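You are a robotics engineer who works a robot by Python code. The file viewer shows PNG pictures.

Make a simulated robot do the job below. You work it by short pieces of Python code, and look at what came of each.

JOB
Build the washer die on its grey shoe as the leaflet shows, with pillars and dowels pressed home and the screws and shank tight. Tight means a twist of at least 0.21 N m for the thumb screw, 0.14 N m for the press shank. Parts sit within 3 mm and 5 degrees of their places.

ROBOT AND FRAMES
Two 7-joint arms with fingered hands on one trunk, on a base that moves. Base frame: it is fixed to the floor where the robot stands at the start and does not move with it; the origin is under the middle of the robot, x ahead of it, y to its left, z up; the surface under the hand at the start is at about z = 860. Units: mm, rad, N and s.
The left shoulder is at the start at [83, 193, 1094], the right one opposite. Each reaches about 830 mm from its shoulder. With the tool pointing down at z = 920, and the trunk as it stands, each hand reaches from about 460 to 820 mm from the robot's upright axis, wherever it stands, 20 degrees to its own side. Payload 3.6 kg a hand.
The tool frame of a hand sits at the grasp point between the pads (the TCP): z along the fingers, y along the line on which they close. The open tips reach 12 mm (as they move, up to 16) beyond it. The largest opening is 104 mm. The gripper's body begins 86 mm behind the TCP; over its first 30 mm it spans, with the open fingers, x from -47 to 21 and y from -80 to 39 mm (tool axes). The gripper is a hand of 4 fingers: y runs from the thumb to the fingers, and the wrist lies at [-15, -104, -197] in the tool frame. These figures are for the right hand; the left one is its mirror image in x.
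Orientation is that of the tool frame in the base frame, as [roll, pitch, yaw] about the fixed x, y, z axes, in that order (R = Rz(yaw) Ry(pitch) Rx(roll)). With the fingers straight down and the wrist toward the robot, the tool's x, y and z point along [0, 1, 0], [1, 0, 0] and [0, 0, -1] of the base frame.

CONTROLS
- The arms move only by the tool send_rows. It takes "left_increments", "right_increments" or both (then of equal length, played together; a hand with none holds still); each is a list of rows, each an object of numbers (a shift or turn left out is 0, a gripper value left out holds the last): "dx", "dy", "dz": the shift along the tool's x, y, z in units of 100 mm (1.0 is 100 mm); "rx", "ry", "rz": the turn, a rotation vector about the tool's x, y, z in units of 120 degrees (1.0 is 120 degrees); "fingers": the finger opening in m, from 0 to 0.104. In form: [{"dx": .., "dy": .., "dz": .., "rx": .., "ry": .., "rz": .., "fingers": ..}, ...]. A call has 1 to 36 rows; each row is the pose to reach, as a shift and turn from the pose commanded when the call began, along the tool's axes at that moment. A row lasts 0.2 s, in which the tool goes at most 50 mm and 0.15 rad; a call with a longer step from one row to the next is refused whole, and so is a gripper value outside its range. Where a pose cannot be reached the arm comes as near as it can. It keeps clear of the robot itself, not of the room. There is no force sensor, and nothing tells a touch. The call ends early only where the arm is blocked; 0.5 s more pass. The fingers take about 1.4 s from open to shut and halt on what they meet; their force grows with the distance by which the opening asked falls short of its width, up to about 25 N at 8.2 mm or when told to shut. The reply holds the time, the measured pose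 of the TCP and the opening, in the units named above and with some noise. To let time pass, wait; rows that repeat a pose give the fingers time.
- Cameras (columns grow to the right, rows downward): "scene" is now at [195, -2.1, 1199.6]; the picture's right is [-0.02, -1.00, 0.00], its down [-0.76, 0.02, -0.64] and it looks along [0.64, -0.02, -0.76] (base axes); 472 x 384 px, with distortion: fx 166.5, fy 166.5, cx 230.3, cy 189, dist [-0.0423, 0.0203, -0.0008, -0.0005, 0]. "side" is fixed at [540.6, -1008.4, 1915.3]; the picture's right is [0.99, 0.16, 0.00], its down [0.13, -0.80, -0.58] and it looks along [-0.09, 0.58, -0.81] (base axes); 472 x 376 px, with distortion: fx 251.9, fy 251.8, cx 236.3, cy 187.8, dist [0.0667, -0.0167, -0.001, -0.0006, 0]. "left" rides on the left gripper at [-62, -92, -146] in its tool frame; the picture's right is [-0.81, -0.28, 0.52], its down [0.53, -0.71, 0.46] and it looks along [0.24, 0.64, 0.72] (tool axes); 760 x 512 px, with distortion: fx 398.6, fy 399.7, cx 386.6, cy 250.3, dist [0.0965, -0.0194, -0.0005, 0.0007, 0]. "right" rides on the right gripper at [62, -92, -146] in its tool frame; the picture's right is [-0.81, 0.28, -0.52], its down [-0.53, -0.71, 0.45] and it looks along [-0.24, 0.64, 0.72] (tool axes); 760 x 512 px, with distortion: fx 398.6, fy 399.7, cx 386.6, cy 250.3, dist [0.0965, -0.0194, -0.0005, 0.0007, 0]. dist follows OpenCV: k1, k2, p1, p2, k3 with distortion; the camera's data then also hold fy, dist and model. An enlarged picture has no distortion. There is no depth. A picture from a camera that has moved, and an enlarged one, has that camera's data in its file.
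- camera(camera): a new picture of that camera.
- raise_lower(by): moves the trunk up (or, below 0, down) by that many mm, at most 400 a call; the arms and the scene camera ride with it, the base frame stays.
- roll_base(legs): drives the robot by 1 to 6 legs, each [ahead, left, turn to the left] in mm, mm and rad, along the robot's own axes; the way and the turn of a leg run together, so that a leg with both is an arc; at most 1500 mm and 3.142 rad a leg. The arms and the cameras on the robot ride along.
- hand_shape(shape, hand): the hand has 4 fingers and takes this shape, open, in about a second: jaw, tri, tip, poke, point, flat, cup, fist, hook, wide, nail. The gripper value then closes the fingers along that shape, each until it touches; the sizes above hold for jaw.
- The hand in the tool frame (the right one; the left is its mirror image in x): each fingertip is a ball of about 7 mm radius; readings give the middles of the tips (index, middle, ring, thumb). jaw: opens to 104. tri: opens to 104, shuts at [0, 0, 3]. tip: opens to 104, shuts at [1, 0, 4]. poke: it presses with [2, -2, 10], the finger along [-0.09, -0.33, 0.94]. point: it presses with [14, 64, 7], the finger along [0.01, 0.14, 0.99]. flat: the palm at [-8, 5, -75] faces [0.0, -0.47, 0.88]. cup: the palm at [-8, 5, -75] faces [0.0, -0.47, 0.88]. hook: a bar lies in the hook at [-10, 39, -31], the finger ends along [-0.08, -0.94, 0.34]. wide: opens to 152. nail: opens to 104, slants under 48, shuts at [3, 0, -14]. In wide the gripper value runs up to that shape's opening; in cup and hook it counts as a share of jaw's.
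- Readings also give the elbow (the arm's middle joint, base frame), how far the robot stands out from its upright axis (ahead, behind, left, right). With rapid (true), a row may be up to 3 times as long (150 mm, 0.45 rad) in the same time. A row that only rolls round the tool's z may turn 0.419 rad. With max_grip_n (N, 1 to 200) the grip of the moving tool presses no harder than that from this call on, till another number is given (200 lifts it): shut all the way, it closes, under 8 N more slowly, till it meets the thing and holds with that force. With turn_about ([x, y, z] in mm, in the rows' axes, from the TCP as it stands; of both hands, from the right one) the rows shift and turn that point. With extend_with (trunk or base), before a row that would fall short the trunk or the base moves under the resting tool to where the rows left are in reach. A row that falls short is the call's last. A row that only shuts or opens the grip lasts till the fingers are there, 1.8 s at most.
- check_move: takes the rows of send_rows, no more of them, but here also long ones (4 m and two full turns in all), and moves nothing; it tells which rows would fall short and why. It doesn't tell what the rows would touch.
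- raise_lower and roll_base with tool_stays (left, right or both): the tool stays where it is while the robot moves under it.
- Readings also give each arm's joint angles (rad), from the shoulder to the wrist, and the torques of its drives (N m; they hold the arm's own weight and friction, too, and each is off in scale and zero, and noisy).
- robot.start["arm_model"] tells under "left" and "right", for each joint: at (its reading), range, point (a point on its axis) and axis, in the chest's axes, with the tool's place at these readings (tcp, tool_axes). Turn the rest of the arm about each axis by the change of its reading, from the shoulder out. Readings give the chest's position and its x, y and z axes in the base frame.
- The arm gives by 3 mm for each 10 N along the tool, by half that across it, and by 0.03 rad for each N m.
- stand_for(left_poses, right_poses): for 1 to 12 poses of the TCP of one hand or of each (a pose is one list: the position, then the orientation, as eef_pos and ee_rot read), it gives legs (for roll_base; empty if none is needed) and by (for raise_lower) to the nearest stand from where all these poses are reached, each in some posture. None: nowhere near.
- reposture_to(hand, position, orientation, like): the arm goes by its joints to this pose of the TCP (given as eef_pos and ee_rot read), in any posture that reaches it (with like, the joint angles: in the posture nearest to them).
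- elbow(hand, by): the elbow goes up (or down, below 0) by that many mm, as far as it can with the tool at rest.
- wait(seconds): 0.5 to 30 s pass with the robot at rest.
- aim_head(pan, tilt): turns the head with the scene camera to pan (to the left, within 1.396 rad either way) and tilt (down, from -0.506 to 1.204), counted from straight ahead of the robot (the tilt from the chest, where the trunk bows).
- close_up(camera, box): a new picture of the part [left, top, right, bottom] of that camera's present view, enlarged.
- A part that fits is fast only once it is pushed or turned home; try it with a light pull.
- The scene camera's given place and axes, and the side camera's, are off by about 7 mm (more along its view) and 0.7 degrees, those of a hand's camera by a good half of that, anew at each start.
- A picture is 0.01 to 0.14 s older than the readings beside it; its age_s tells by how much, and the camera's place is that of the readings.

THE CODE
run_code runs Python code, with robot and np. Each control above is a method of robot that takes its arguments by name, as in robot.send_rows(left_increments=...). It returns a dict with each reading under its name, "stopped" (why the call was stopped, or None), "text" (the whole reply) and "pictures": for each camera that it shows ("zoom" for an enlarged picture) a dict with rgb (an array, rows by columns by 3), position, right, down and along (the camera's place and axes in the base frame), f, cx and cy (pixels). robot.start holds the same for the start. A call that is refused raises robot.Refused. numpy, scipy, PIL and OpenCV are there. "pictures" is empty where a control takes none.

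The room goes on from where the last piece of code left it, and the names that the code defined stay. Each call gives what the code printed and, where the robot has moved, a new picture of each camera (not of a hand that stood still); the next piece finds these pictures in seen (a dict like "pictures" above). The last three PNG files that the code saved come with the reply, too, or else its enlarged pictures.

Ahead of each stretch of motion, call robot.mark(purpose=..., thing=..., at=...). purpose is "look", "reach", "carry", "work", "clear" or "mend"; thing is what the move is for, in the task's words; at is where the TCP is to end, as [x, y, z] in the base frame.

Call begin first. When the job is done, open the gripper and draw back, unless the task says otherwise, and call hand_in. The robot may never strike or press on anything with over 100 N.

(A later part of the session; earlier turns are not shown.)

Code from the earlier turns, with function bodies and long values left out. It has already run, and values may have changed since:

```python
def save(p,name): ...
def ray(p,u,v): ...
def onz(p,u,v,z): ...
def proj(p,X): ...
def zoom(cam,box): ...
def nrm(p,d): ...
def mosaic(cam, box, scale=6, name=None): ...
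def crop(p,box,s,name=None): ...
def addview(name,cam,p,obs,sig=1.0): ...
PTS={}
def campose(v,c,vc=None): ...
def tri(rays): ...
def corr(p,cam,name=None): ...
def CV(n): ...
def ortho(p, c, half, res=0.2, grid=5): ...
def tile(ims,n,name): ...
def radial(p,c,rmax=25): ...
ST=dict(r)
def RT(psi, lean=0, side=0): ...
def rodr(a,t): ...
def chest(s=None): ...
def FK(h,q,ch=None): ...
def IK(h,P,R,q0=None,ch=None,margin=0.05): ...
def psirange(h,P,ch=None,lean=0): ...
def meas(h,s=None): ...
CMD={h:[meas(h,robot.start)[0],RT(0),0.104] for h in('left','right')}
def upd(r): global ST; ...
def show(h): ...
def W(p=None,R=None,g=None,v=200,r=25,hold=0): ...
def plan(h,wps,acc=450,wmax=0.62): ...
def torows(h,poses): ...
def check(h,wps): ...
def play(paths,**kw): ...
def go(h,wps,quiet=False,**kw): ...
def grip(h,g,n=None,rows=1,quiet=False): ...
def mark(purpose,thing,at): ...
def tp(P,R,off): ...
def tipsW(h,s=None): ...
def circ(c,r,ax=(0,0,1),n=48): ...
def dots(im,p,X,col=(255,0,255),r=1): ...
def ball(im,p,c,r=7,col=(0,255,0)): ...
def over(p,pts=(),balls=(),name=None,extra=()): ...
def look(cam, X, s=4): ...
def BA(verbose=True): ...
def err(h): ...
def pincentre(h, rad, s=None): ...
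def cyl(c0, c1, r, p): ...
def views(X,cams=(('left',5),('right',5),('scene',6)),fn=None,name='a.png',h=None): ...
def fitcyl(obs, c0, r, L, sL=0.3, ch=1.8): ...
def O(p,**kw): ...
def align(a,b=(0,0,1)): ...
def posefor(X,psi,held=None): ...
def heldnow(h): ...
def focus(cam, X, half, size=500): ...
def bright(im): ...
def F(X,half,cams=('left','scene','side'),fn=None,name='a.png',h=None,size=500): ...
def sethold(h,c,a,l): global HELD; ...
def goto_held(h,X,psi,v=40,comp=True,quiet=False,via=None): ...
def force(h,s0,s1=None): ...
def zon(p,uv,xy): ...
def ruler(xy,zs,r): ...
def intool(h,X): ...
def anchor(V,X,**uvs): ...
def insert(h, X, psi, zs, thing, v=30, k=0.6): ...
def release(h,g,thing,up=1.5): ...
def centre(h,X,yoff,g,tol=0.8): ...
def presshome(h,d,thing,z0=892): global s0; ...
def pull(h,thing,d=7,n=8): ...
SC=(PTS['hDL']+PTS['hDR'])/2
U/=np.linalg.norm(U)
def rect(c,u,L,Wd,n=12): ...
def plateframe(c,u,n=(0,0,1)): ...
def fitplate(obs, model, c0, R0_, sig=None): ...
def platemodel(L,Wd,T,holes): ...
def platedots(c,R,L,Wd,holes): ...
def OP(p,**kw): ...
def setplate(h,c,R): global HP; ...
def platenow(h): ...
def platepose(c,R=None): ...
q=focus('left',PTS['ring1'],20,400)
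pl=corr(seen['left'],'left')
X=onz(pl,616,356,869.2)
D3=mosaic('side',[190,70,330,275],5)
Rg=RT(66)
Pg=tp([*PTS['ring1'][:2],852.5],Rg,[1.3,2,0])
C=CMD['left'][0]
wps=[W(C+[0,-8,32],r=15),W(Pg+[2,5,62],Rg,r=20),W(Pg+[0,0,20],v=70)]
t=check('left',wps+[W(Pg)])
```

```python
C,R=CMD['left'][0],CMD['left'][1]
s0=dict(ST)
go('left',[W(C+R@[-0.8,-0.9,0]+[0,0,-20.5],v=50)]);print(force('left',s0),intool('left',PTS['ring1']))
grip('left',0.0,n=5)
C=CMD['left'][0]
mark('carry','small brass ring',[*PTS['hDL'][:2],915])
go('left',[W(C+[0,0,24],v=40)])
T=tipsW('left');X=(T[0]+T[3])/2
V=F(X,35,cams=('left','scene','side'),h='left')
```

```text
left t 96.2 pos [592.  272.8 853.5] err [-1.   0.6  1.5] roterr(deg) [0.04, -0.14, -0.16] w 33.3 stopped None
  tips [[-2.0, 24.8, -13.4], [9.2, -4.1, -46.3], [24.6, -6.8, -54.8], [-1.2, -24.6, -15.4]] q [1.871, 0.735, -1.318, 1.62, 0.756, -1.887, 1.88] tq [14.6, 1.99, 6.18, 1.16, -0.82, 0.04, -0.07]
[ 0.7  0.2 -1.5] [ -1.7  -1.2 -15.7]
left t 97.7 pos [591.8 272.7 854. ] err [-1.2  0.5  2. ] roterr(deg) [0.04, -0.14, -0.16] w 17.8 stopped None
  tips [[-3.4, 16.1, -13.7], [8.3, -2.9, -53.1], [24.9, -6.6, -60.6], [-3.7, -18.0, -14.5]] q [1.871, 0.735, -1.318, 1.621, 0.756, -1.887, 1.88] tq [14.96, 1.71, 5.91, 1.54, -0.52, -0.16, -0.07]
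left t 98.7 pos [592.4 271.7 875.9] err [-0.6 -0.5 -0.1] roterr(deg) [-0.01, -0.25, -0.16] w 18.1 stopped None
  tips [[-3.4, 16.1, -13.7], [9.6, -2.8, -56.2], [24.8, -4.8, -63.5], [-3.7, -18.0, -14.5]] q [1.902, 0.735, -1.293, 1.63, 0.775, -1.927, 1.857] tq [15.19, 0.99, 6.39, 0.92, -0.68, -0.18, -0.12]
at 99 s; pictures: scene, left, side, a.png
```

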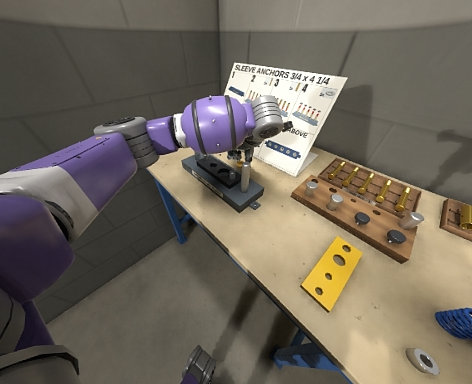

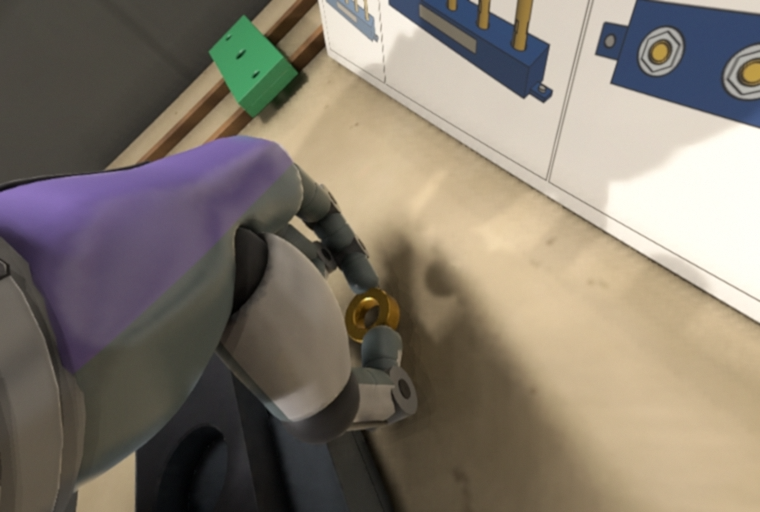

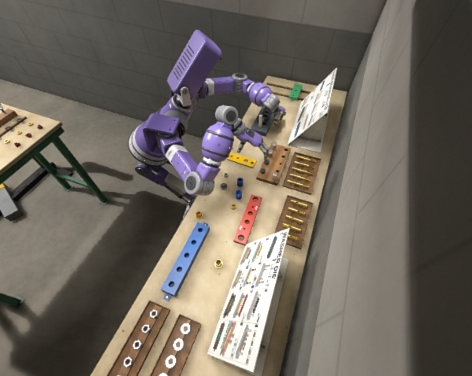

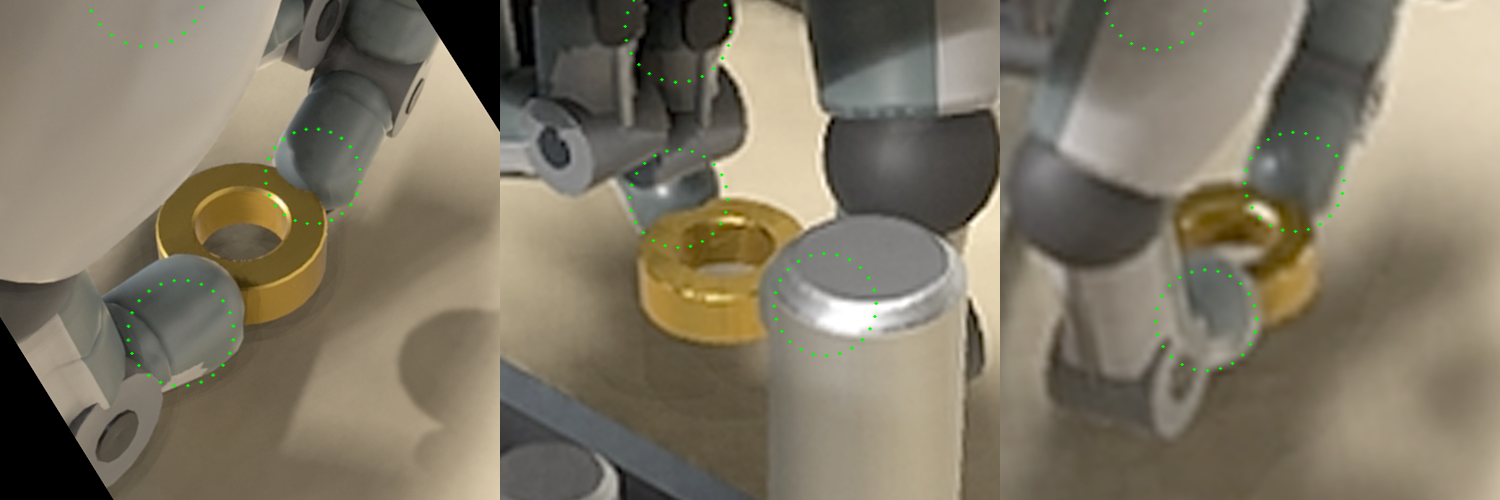

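```python
X=tri([ray(V['left'],242,222),ray(V['scene'],223,248),ray(V['side'],243,228)]);print(X,intool('left',X))
HELD=dict(b=intool('left',X)+[0,0,8],a=np.array([0,0,1.]),L=8)
Pp,Rp=posefor([*PTS['hDL'][:2],935],-56);C=CMD['left'][0]
wps=[W(C+[0,0,75],v=120,r=25),W([545,315,990],RT(-56),r=25),W(Pp+[0,0,45],Rp,r=15),W(Pp,v=70)]
t=check('left',wps)
def clear(h,poses,P0,ztop,pts):
    # least distance of tool-frame balls (x,y,z,r) from an upright pillar of radius 10
    best=(1e9,)
    for k,(p,R,g) in enumerate(poses):
        for j,b_ in enumerate(pts):
            w=p+R@np.array(b_[:3]);dh=max(0,np.linalg.norm(w[:2]-P0[:2])-10);dz=max(0,w[2]-ztop)
            best=min(best,(round(float(np.hypot(dh,dz)-b_[3]),1),k,j))
    return best
def handballs(h,shape='nail'):
    s=1 if h=='left' else -1
    B=[(25,-6,-57,8),(26,5,-42,8),(27,28,-48,9),(27,30,-75,10),(0,-45,-45,13),(2,-48,-70,18),(5,-45,-95,22),(-62,-92,-146,30),(15,-104,-197,50),(12,0,-112,34),(12,-50,-125,36),(-3,42,-40,9),(-5,35,-70,10)]
    B+=[(0,-48,-15,10),(0,-20,-15,9),(-2,20,-14,8),(9,5,-33,8),(10,30,-42,9)] if shape=='nail' else [(0,-22,2,9),(0,-36,-18,11),(-9,22,3,8),(9,22,3,8),(-9,36,-15,9),(9,40,-15,9)]
    return [(s*b[0],*b[1:]) for b in B]
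ps=plan('left',wps+[W(Pp-[0,0,20])]);print(len(ps),clear('left',ps,PTS['hPL'],981,handballs('left')),clear('left',ps,PTS['hPR'],981,handballs('left')))
```

```text
[593.8 273.3 890.6] [ -0.7   2.  -14.7]
26 rows: every row is in reach
left fingertips at the last pose, as now bent (base frame): [[528.0, 346.0, 942.0], [527.0, 369.0, 986.0], [539.0, 379.0, 993.0], [509.0, 375.0, 944.0]]
28 (7.3, 27, 5) (46.7, 0, 10)
at 99 s; pictures: scene, side
```

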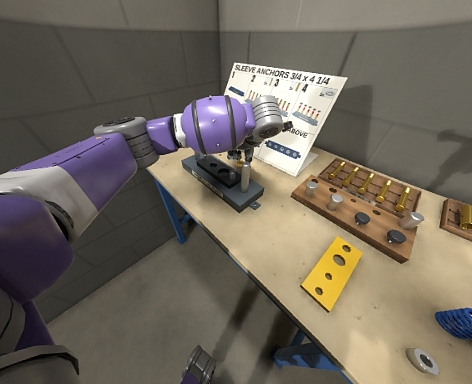

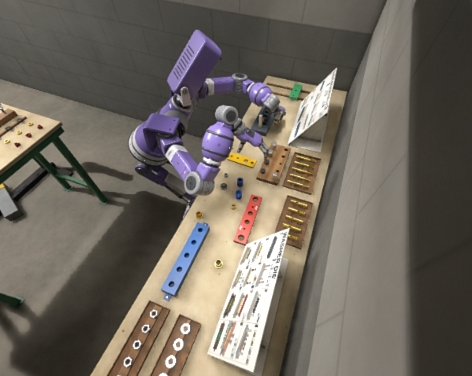

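```python
go('left',wps)
c,a,b=heldnow('left')
PTS['DLt']=np.array([*PTS['hDL'][:2],930.]);PTS['DRt']=np.array([*PTS['hDR'][:2],930.])
V=F(PTS['DLt']+[0,0,3],30,fn=lambda q:[circ(c,12,a,32),circ(b,12,a,32),circ(PTS['DLt'],4.3,n=16),circ([*PTS['hDL'][:2],906.3],7.3,n=24)])
```

```text
left t 104.4 pos [519.6 362.6 930. ] err [-1.7  1.4  1.7] roterr(deg) [-0.14, -0.16, 0.26] w 18.2 stopped None
  tips [[-3.4, 16.1, -13.7], [9.6, -2.8, -56.2], [24.8, -4.8, -63.5], [-3.7, -18.0, -14.5]] q [1.859, 1.302, -1.114, 1.534, 1.939, -1.279, -0.796] tq [10.21, 3.6, 7.23, 0.49, 0.42, 0.54, -0.05]
at 104 s; pictures: scene, left, side, a.png
```

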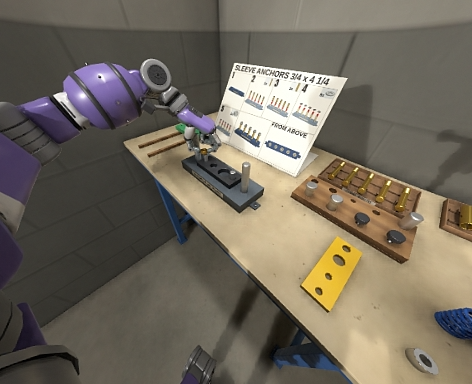

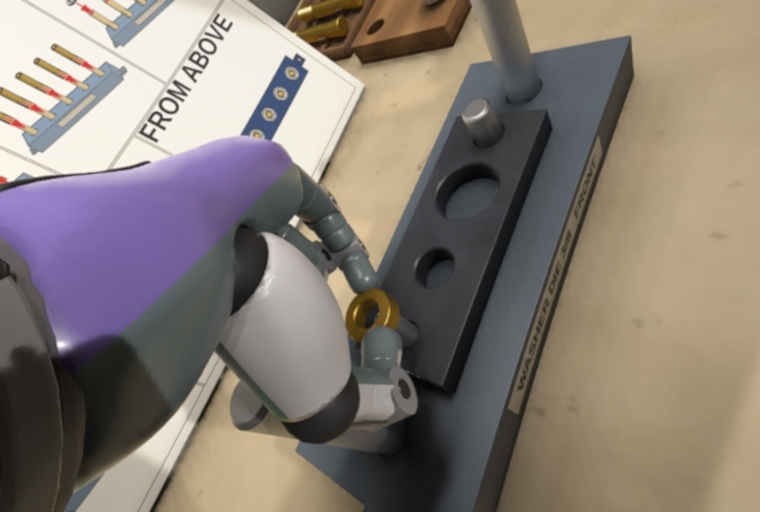

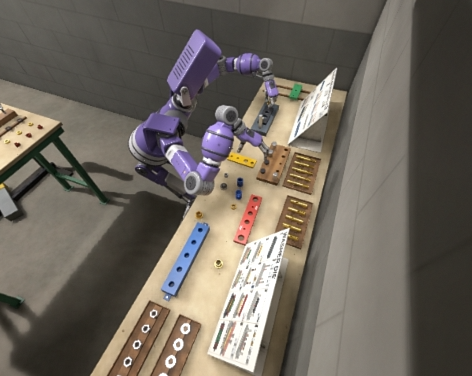

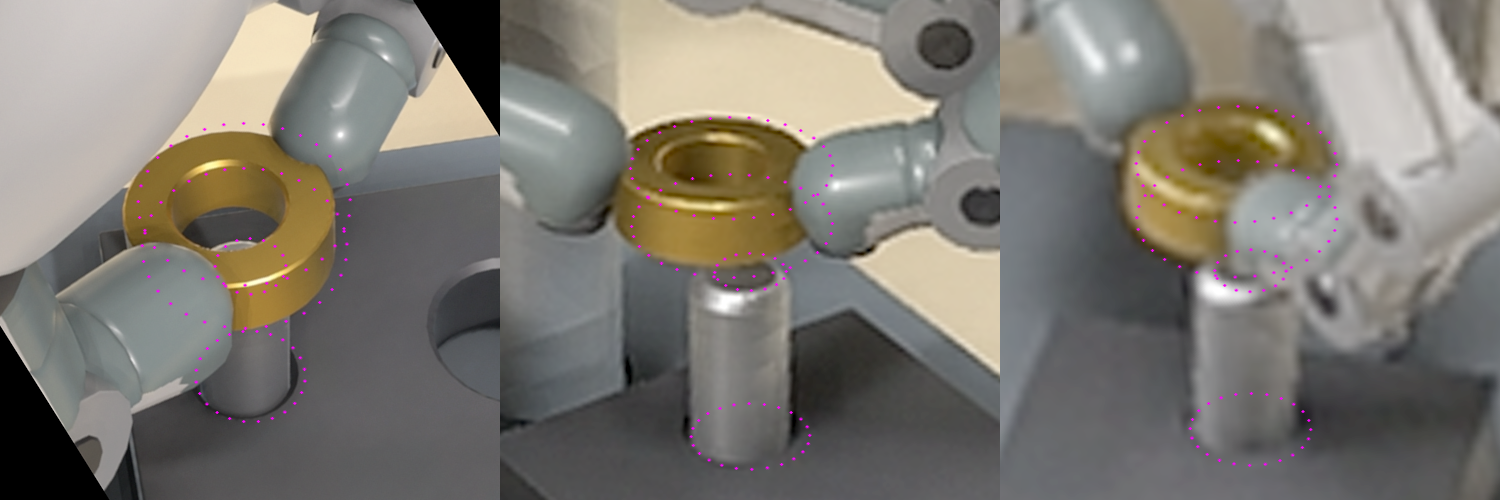

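```python
anchor(V,[*PTS['hDL'][:2],906.3],left=(247,373));anchor(V,PTS['DLt'],scene=(241,275),side=(246,272))
rs=[ray(V['left'],230,206),ray(V['scene'],214,162),ray(V['side'],228,155)]
X=tri(rs);print(X,X-PTS['DLt'],[np.linalg.norm(np.cross(X-o,d)).round(1) for o,d in rs],intool('left',X))
HELD=dict(b=intool('left',X)+[0,0,8],a=np.array([0,0,1.]),L=8)
d=insert('left',PTS['hDL'],-56,[931.5],'small brass ring',v=20,k=0.4)
c,a,b=heldnow('left')
V=F(PTS['DLt']+[0,0,3],25,size=400,fn=lambda q:[circ(c,12,a,32),circ(PTS['DLt'],4.3,n=16)])
```

```text
left shift [-3. -2.]; 
scene shift [-9.   3.7]; side shift [-4.   1.8]; 
[519.7 362.  945.1] [-2.1  2.9 15.1] [np.float64(0.4), np.float64(0.5), np.float64(0.1)] [ -0.2   0.6 -15.1]
lined up, off [-0.9 -0.5  0.8]
at 105 s; pictures: scene, left, side, a.png
```

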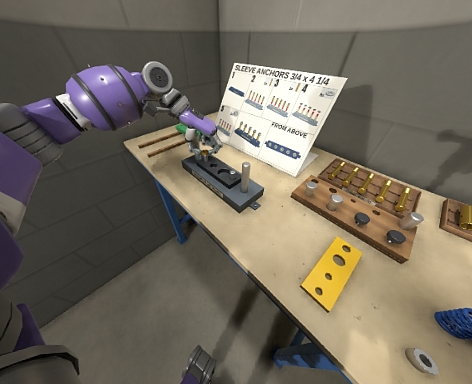

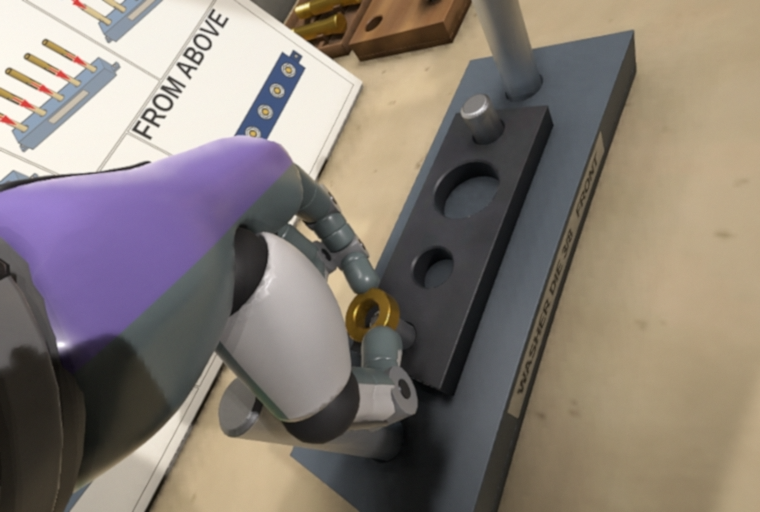

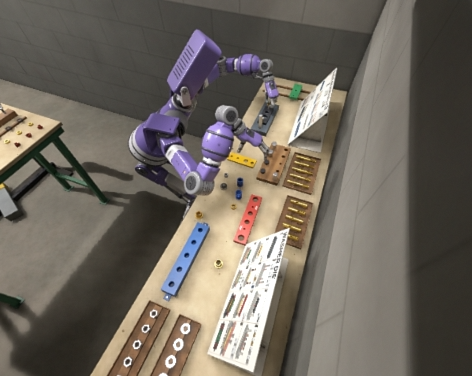

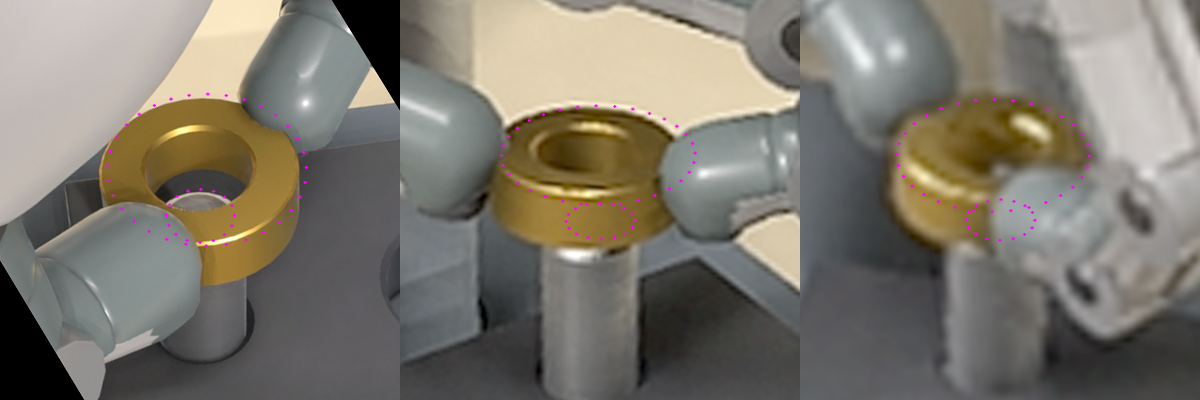

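```python
C=CMD['left'][0];s0=dict(ST)
go('left',[W(C+[0.7,0.2,-3],v=15,r=1),W(C+[0.7,0.2,-19],v=25)]);print(force('left',s0))
V=F(PTS['DLt']+[0,0,-5],40,size=450)
```

```text
left t 106.4 pos [522.9 358.1 907.5] err [-0.1 -1.2  2.1] roterr(deg) [-0.04, -0.1, 0.26] w 18.2 stopped None
  tips [[-3.4, 16.1, -13.7], [9.6, -2.8, -56.2], [24.8, -4.8, -63.5], [-3.7, -18.0, -14.5]] q [1.806, 1.297, -1.124, 1.534, 1.936, -1.223, -0.82] tq [9.95, 4.89, 7.22, 0.95, 0.41, 0.61, -0.18]
[-2.5  1.5  0.4]
at 106 s; pictures: scene, left, side, a.png
```

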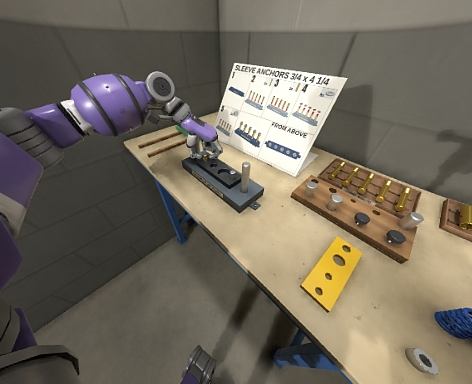

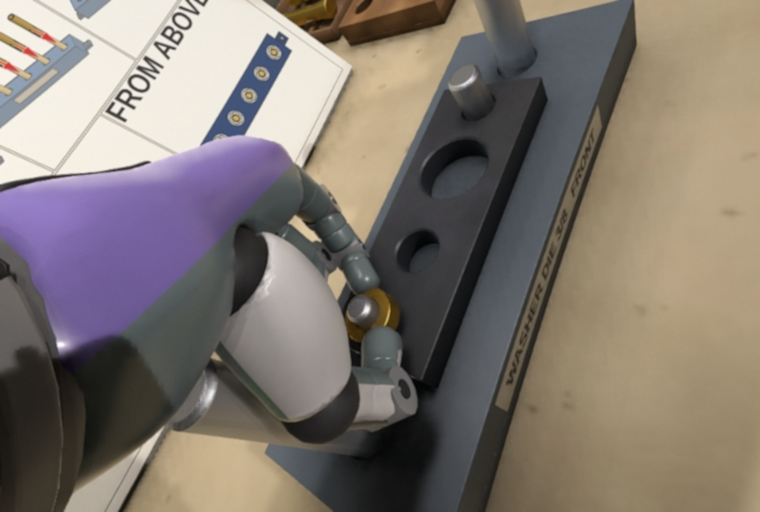

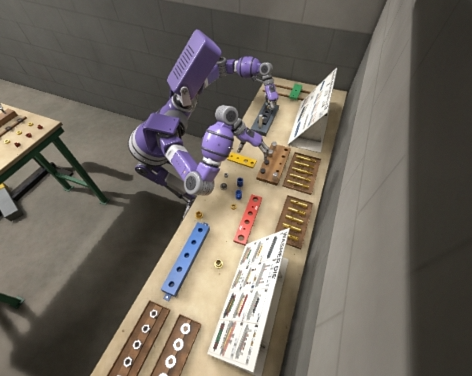

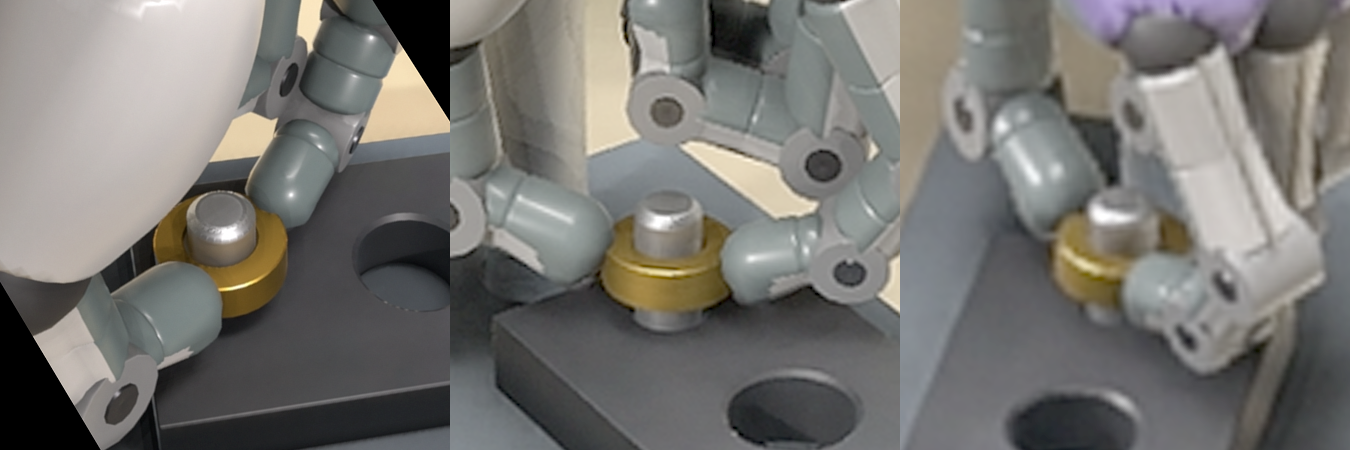

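```python
C=CMD['left'][0]
go('left',[W(C+[-0.3,0.5,-5.5],v=25)],quiet=True)
Pm=release('left',0.036,'small brass ring',up=1)
mark('clear','small brass ring',[470,250,1020])
go('left',[W(Pm+[0,0,50],v=120,r=15),W(Pm+[-8,-35,95],r=30),W([470,230,1025],RT(-60))])
V=F(PTS['DLt']+[0,0,-15],40,size=400,cams=('scene','side'))
for k,ps_ in(('dieS',-50),('dieS',-70),('dieS',-90),('dieL',-70),('dieL',-90)):
    Pg=np.array([*PTS[k][:2],876]);print(k,ps_,end=' ')
    check('left',[W([400,50,1025],RT(ps_),r=50),W(Pg+[0,0,110],r=40),W(Pg)])
```

```text
left t 110.5 pos [ 471.8  231.5 1026.3] err [1.8 1.5 1.3] roterr(deg) [0.31, -0.02, -0.03] w 35.5 stopped None
  tips [[-1.8, 25.0, -14.0], [9.1, -3.6, -47.8], [24.8, -7.8, -55.5], [-2.4, -25.9, -15.3]] q [2.131, 1.225, -1.121, 1.904, 1.918, -1.372, -0.316] tq [9.97, -0.04, 6.56, -0.77, 0.29, 0.57, -0.08]
dieS -50 16 rows: every row is in reach
left fingertips at the last pose, as now bent (base frame): [[361.0, -206.0, 891.0], [351.0, -177.0, 925.0], [361.0, -164.0, 933.0], [328.0, -167.0, 892.0]]
dieS -70 16 rows: every row is in reach
left fingertips at the last pose, as now bent (base frame): [[353.0, -210.0, 891.0], [354.0, -179.0, 925.0], [368.0, -170.0, 933.0], [336.0, -162.0, 892.0]]
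dieS -90 16 rows: every row is in reach
left fingertips at the last pose, as now bent (base frame): [[345.0, -211.0, 891.0], [356.0, -182.0, 925.0], [372.0, -179.0, 933.0], [345.0, -160.0, 892.0]]
dieL -70 18 rows: every row is in reach
left fingertips at the last pose, as now bent (base frame): [[354.0, -285.0, 891.0], [354.0, -254.0, 925.0], [368.0, -246.0, 933.0], [336.0, -237.0, 892.0]]
dieL -90 18 rows: every row is in reach
left fingertips at the last pose, as now bent (base frame): [[345.0, -286.0, 891.0], [356.0, -257.0, 925.0], [372.0, -254.0, 933.0], [345.0, -235.0, 892.0]]
at 110 s; pictures: scene, left, side, a.png
```

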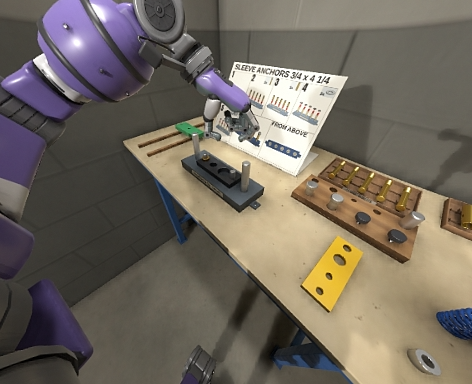

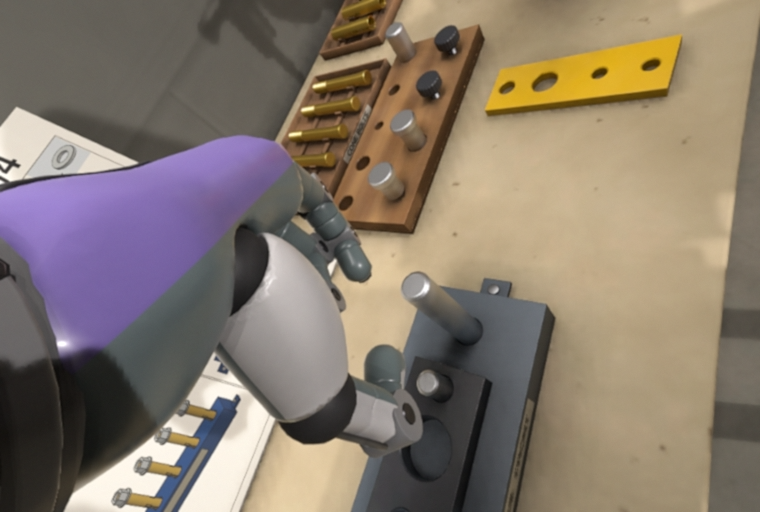

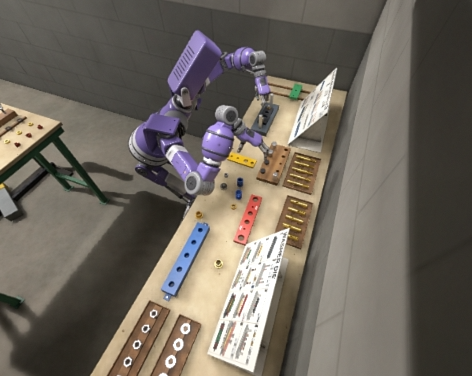

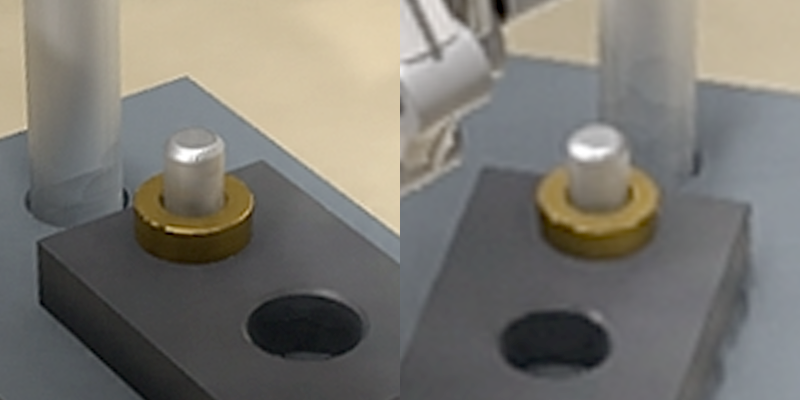

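```python
Rg=RT(-62);Pg=tp([*PTS['dieS'][:2],876],Rg,[0,-1,0])
mark('reach','small die button',Pg)
upd(robot.hand_shape(shape='tri',hand='left'));CMD['left'][2]=0.104
go('left',[W([410,60,1020],Rg,0.06,r=70),W(Pg+[0,10,90],g=0.042,r=45),W(Pg+[0,0,25],v=140,r=5),W(Pg,v=70)])
print(intool('left',PTS['dieS']))
V=F(PTS['dieS'],35,cams=('left','scene','side'),size=450,fn=lambda q:[circ(PTS['dieS'],10.8),circ(PTS['dieS']-[0,0,15.5],10.8,n=24)],h='left')
```

```text
left t 115.3 pos [ 345.5 -184.3  875.7] err [-0.6  0.5 -0.3] roterr(deg) [0.08, -0.09, 0.13] w 43.6 stopped None
  tips [[-8.8, 29.1, 3.9], [8.7, 29.1, 3.8], [25.2, -8.0, -54.9], [0.4, -30.3, 3.6]] q [2.096, 0.089, -1.597, 2.059, 0.983, -1.182, 1.0] tq [12.39, 0.51, 6.94, 0.95, -0.66, 0.44, -0.02]
[ 0.3  1.7 -0.2]
at 115 s; pictures: scene, left, side, a.png
```

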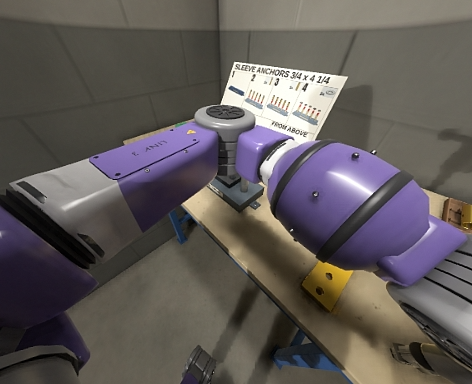

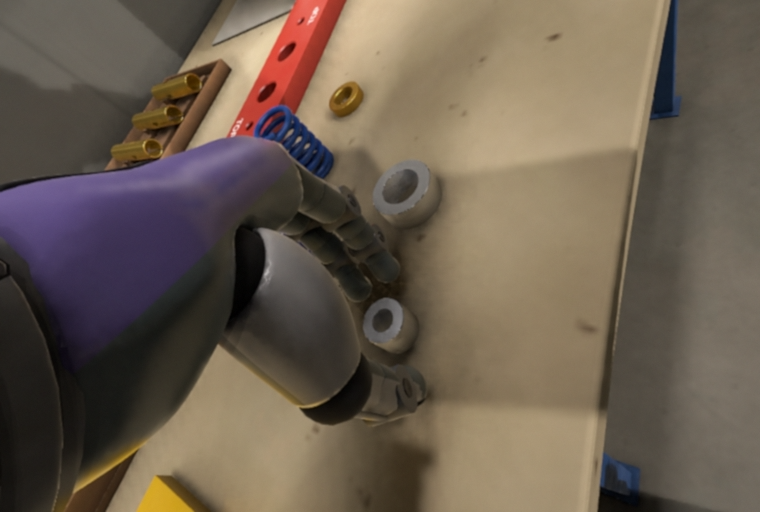

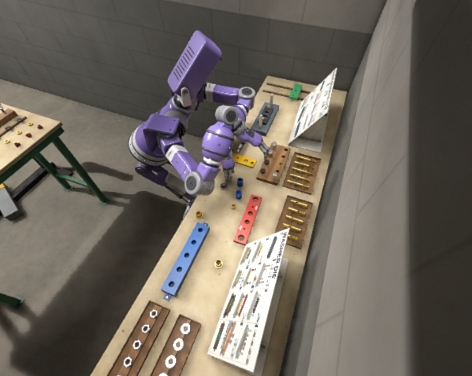

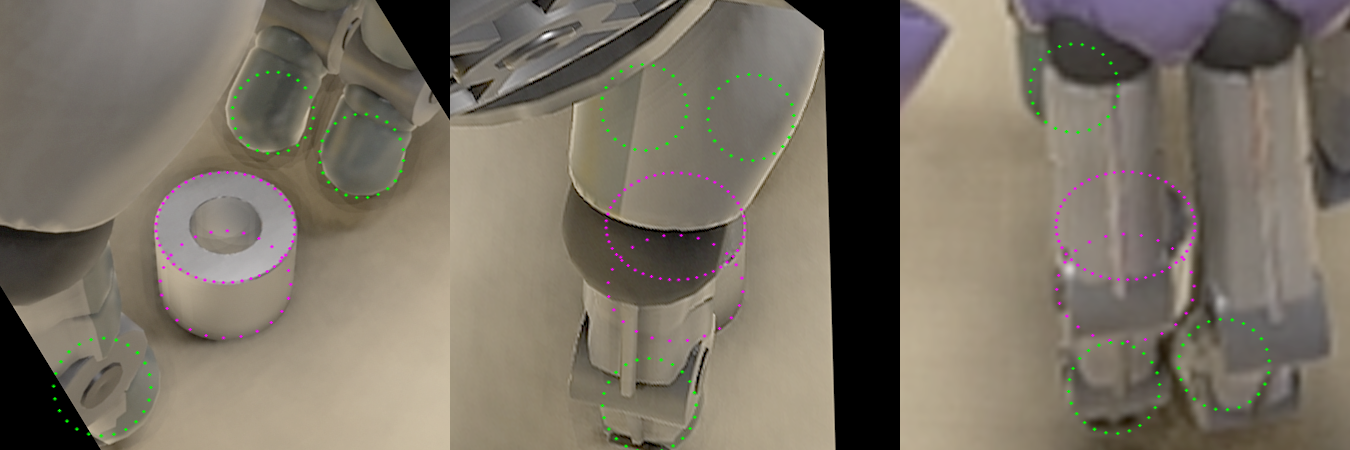

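```python
grip('left',0.0,n=6);pc=pincentre('left',10.8);print(pc)
P,R=meas('left')
HELD=dict(b=np.array([pc[0],pc[1],P[2]-861.1-1]),a=np.array([0,0,1.]),L=15.5)
PTS['pS']=np.array([*(SC+24*U)[:2],906.3]);PTS['pB']=np.array([*(SC-24*U)[:2],906.3])
Pp,Rp=posefor(PTS['pS']+[0,0,4],-25);C=CMD['left'][0]
wps=[W(C+[0,0,15],v=60,r=5),W(C+[5,10,110],r=50),W([440,110,1025],RT(-40),r=60),W(Pp+[-3,-10,100],Rp,r=45),W(Pp+[0,0,20],v=140,r=5),W(Pp,v=60)]
t=check('left',wps);ps=plan('left',wps);hb=handballs('left','tri')+[(0,0,8,14)]
print(clear('left',ps,PTS['hPR'],981,hb),clear('left',ps,PTS['hPL'],981,hb))
if 'every row is in reach' in t and pc[2]>15:
    mark('carry','small die button',Pp)
    go('left',wps);c,a,b=heldnow('left');print(pincentre('left',10.8))
    V=F(PTS['pS']+[0,0,8],30,fn=lambda q:[circ(c,10.8,a,32),circ(b,10.8,a,32),circ(PTS['pS'],12.3,n=32)])
```

```text
left t 117.0 pos [ 345.5 -184.1  876. ] err [-0.6  0.7  0. ] roterr(deg) [0.13, -0.06, 0.13] w 14.7 stopped None
  tips [[-9.0, 12.4, 4.3], [7.7, 14.0, 3.7], [25.4, -7.0, -58.1], [0.0, -17.1, 3.3]] q [2.098, 0.089, -1.597, 2.059, 0.983, -1.183, 1.0] tq [11.92, -0.58, 6.85, 0.5, -0.69, 0.49, -0.09]
[ 0.7 -0.8 16.3]
22 rows: every row is in reach
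left fingertips at the last pose, as now bent (base frame): [[521.0, 308.0, 921.0], [530.0, 323.0, 921.0], [518.0, 347.0, 983.0], [499.0, 328.0, 922.0]]
(22.0, 13, 19) (41.4, 21, 0)
left t 121.8 pos [513.1 319.6 924.1] err [-0.8 -1.5 -0.1] roterr(deg) [0.25, -0.01, -0.03] w 13.6 stopped None
  tips [[-9.0, 12.4, 4.3], [9.2, 12.6, 4.3], [24.8, -3.8, -65.7], [0.0, -17.1, 3.3]] q [1.948, 1.398, -1.255, 1.93, 1.515, -1.054, 0.101] tq [9.16, 2.56, 7.3, 0.2, -0.2, 0.85, 0.01]
[ 0.2 -0.9 16.2]
at 122 s; pictures: scene, left, side, a.png
```

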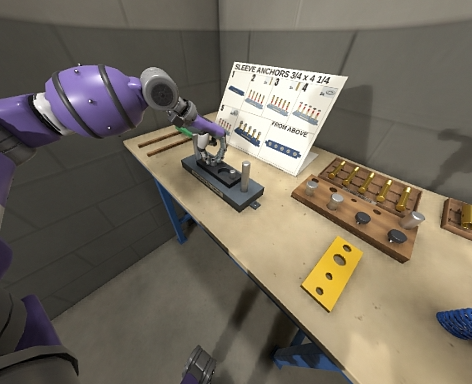

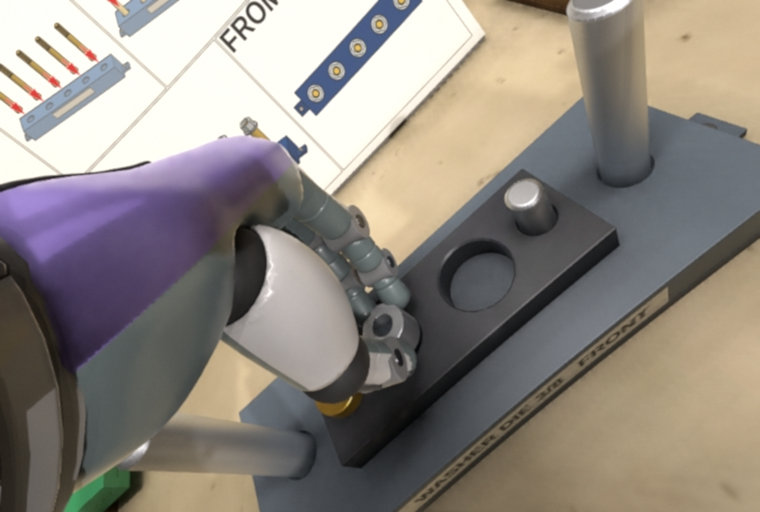

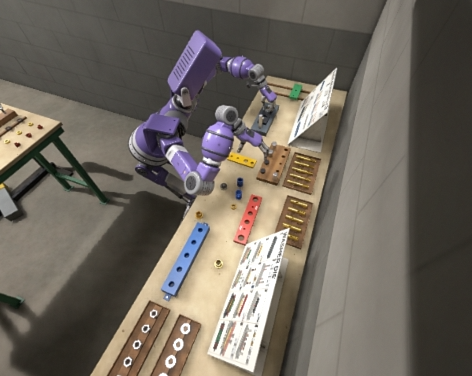

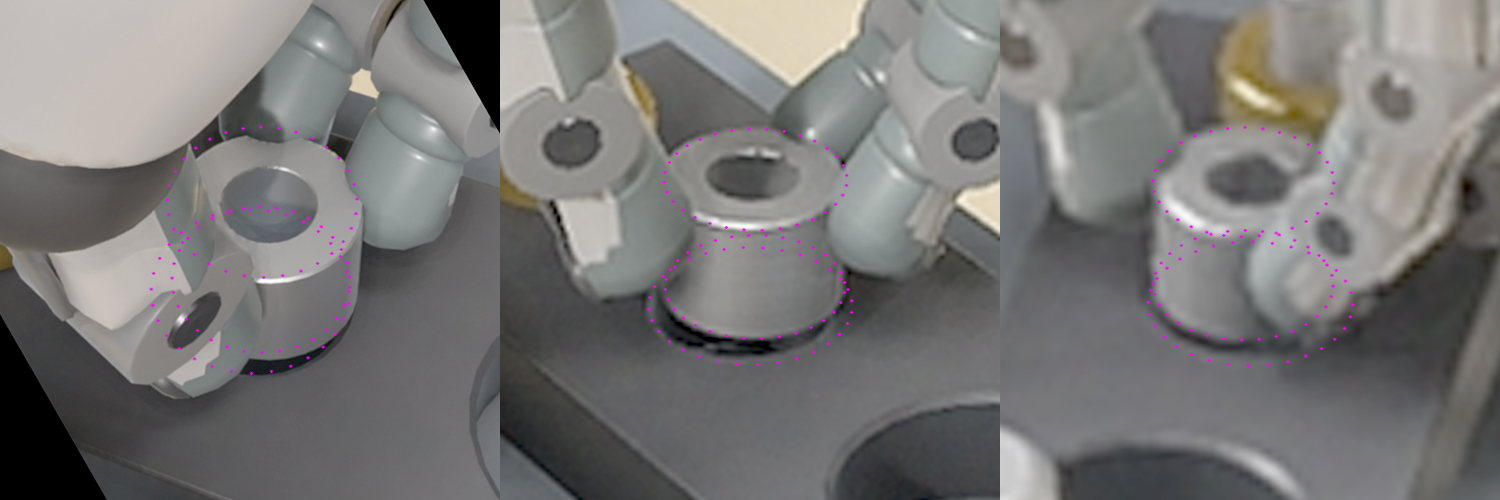

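```python
C=CMD['left'][0];s0=dict(ST)
go('left',[W(C+[0.3,1.2,-2],v=12,r=1),W(C+[0.3,1.2,-9.5],v=18)]);print(force('left',s0),heldnow('left')[2]-PTS['pS'])
c,a,b=heldnow('left')
V=F(PTS['pS']+[0,0,8],30,size=450,fn=lambda q:[circ(c,10.8,a,32),circ(PTS['pS'],12.3,n=32)])
```

```text
left t 122.7 pos [514.2 321.1 917.5] err [-0.  -1.2  2.8] roterr(deg) [0.33, -0.11, -0.03] w 13.6 stopped None
  tips [[-9.0, 12.4, 4.3], [9.2, 12.6, 4.3], [24.8, -3.8, -65.7], [0.0, -17.1, 3.3]] q [1.932, 1.4, -1.262, 1.923, 1.508, -1.031, 0.094] tq [6.74, 2.07, 5.31, -0.41, -0.07, 0.47, -0.18]
[ 2.1  0.  -6.2] [ 0.3  0.1 -2.7]
at 123 s; pictures: scene, left, side, a.png
```

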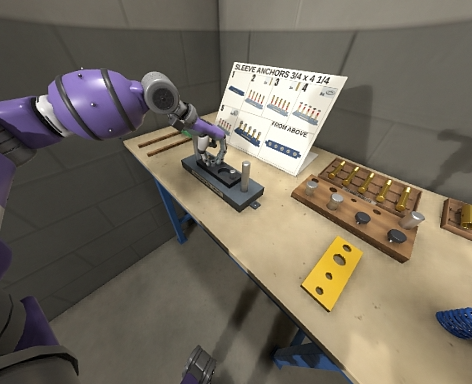

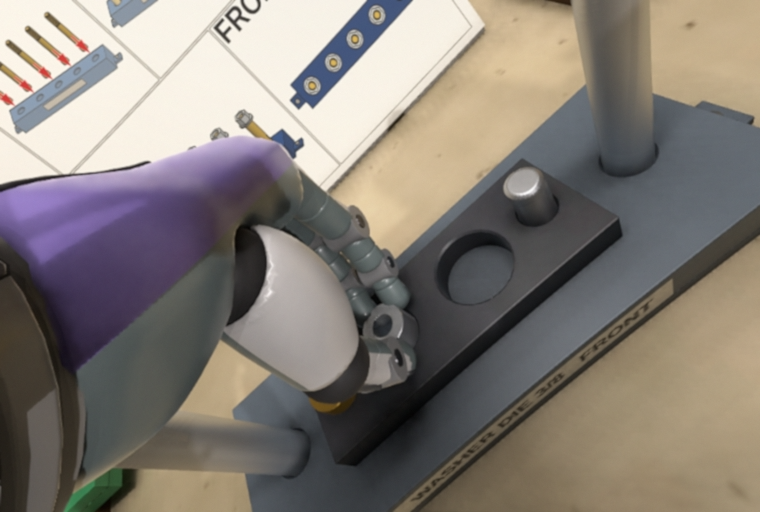

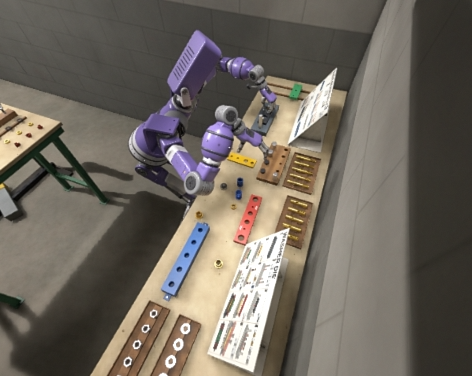

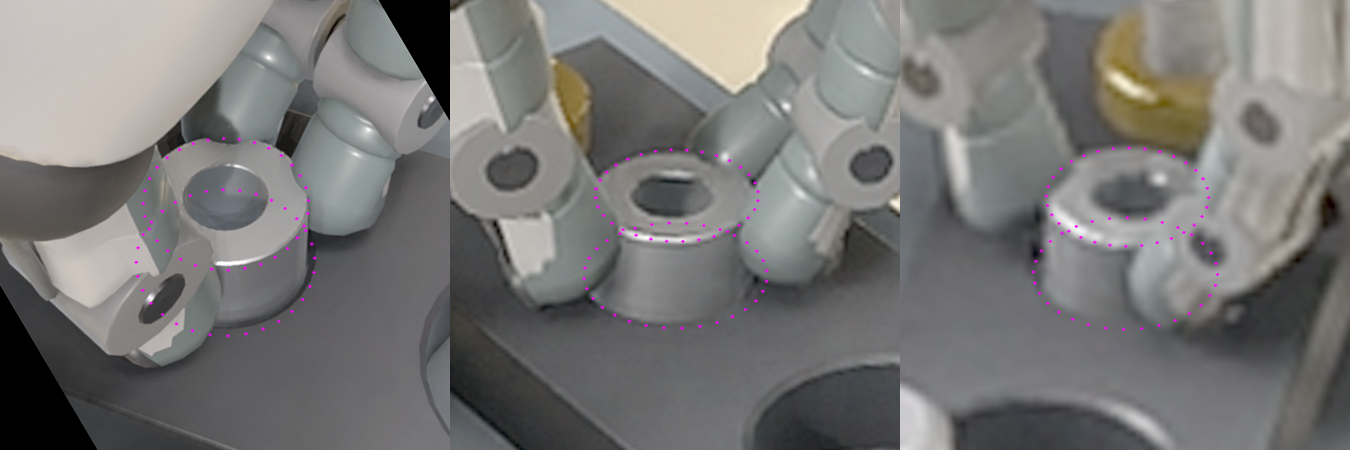

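```python
Pm=release('left',0.034,'small die button',up=0.5)
V=F(PTS['pS']+[0,0,4],30,size=450,fn=lambda q:[circ(PTS['pS'],10.8,n=32)])
```

```text
at 124 s; pictures: scene, left, side, a.png
```

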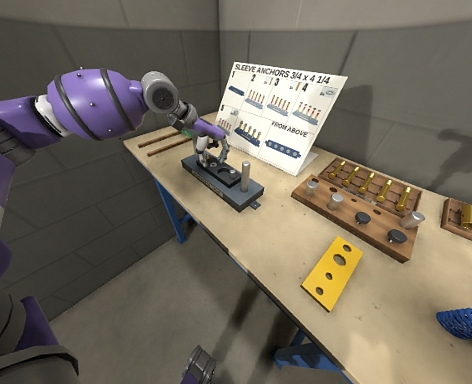

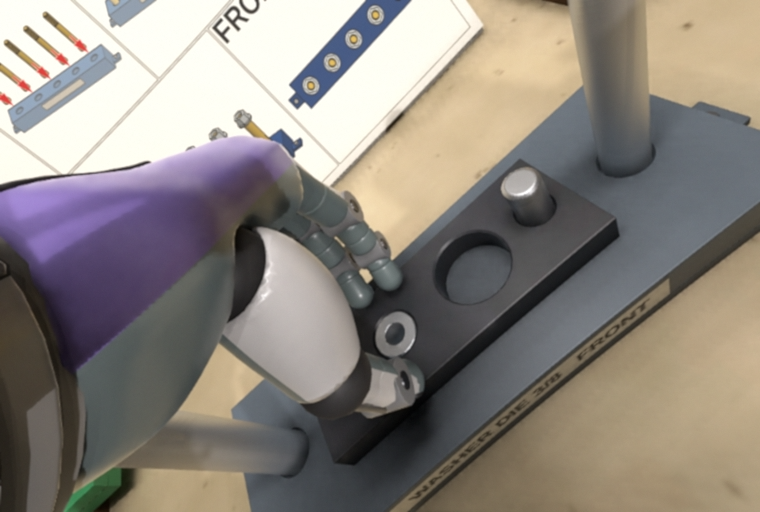

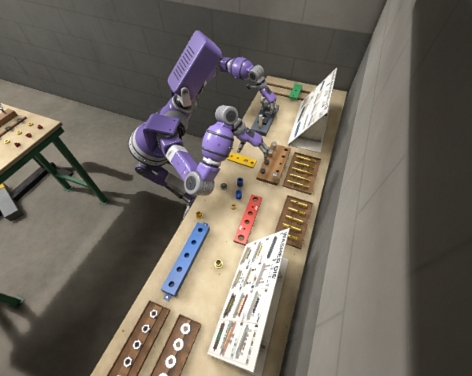

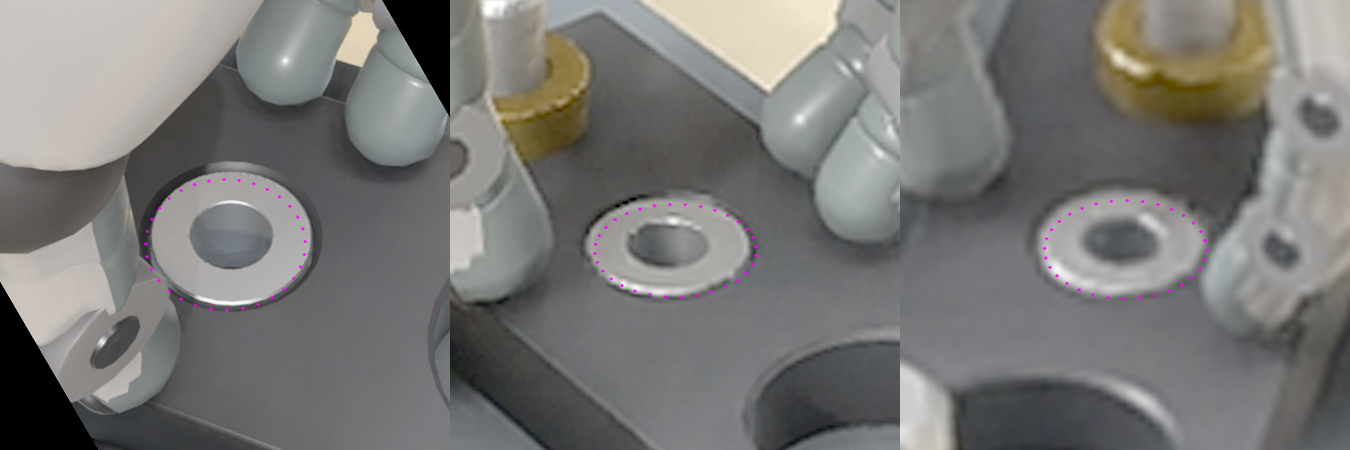

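```python
Rg=RT(-72);Pg=tp([*PTS['dieL'][:2],877.2],Rg,[0,-0.8,0]);C=CMD['left'][0]
wps=[W(C+[0,0,100],v=160,r=45),W([440,110,1025],RT(-50),0.05,r=70),W(Pg+[0,15,85],Rg,0.056,r=45),W(Pg+[0,0,25],v=140,r=5),W(Pg,v=70)]
t=check('left',wps);ps=plan('left',wps);hb=handballs('left','tri')
print(clear('left',ps,PTS['hPR'],981,hb),clear('left',ps,PTS['hPL'],981,hb))
mark('reach','large die button',Pg)
if 'every row is in reach' in t: go('left',wps)
print(intool('left',PTS['dieL']))
V=F(PTS['dieL'],40,cams=('left','side'),size=450,fn=lambda q:[circ(PTS['dieL'],17.4),circ(PTS['dieL']-[0,0,15.5],17.4,n=24)],h='left')
```

```text
24 rows: every row is in reach
left fingertips at the last pose, as now bent (base frame): [[346.0, -286.0, 874.0], [363.0, -280.0, 874.0], [368.0, -246.0, 934.0], [339.0, -235.0, 875.0]]
(29.7, 6, 15) (41.9, 0, 0)
left t 129.4 pos [ 345.2 -261.1  877.4] err [-1.4 -1.1  0.2] roterr(deg) [-0.01, -0.07, 0.16] w 54.1 stopped None
  tips [[-9.8, 33.5, 4.3], [9.0, 33.5, 4.1], [25.0, -7.3, -55.9], [0.4, -36.6, 2.4]] q [2.138, -0.122, -1.623, 1.763, 1.119, -1.019, 0.766] tq [11.65, -0.01, 7.54, 0.22, -0.5, 0.52, -0.04]
[1.7 0.2 0.6]
at 129 s; pictures: scene, left, side, a.png
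```

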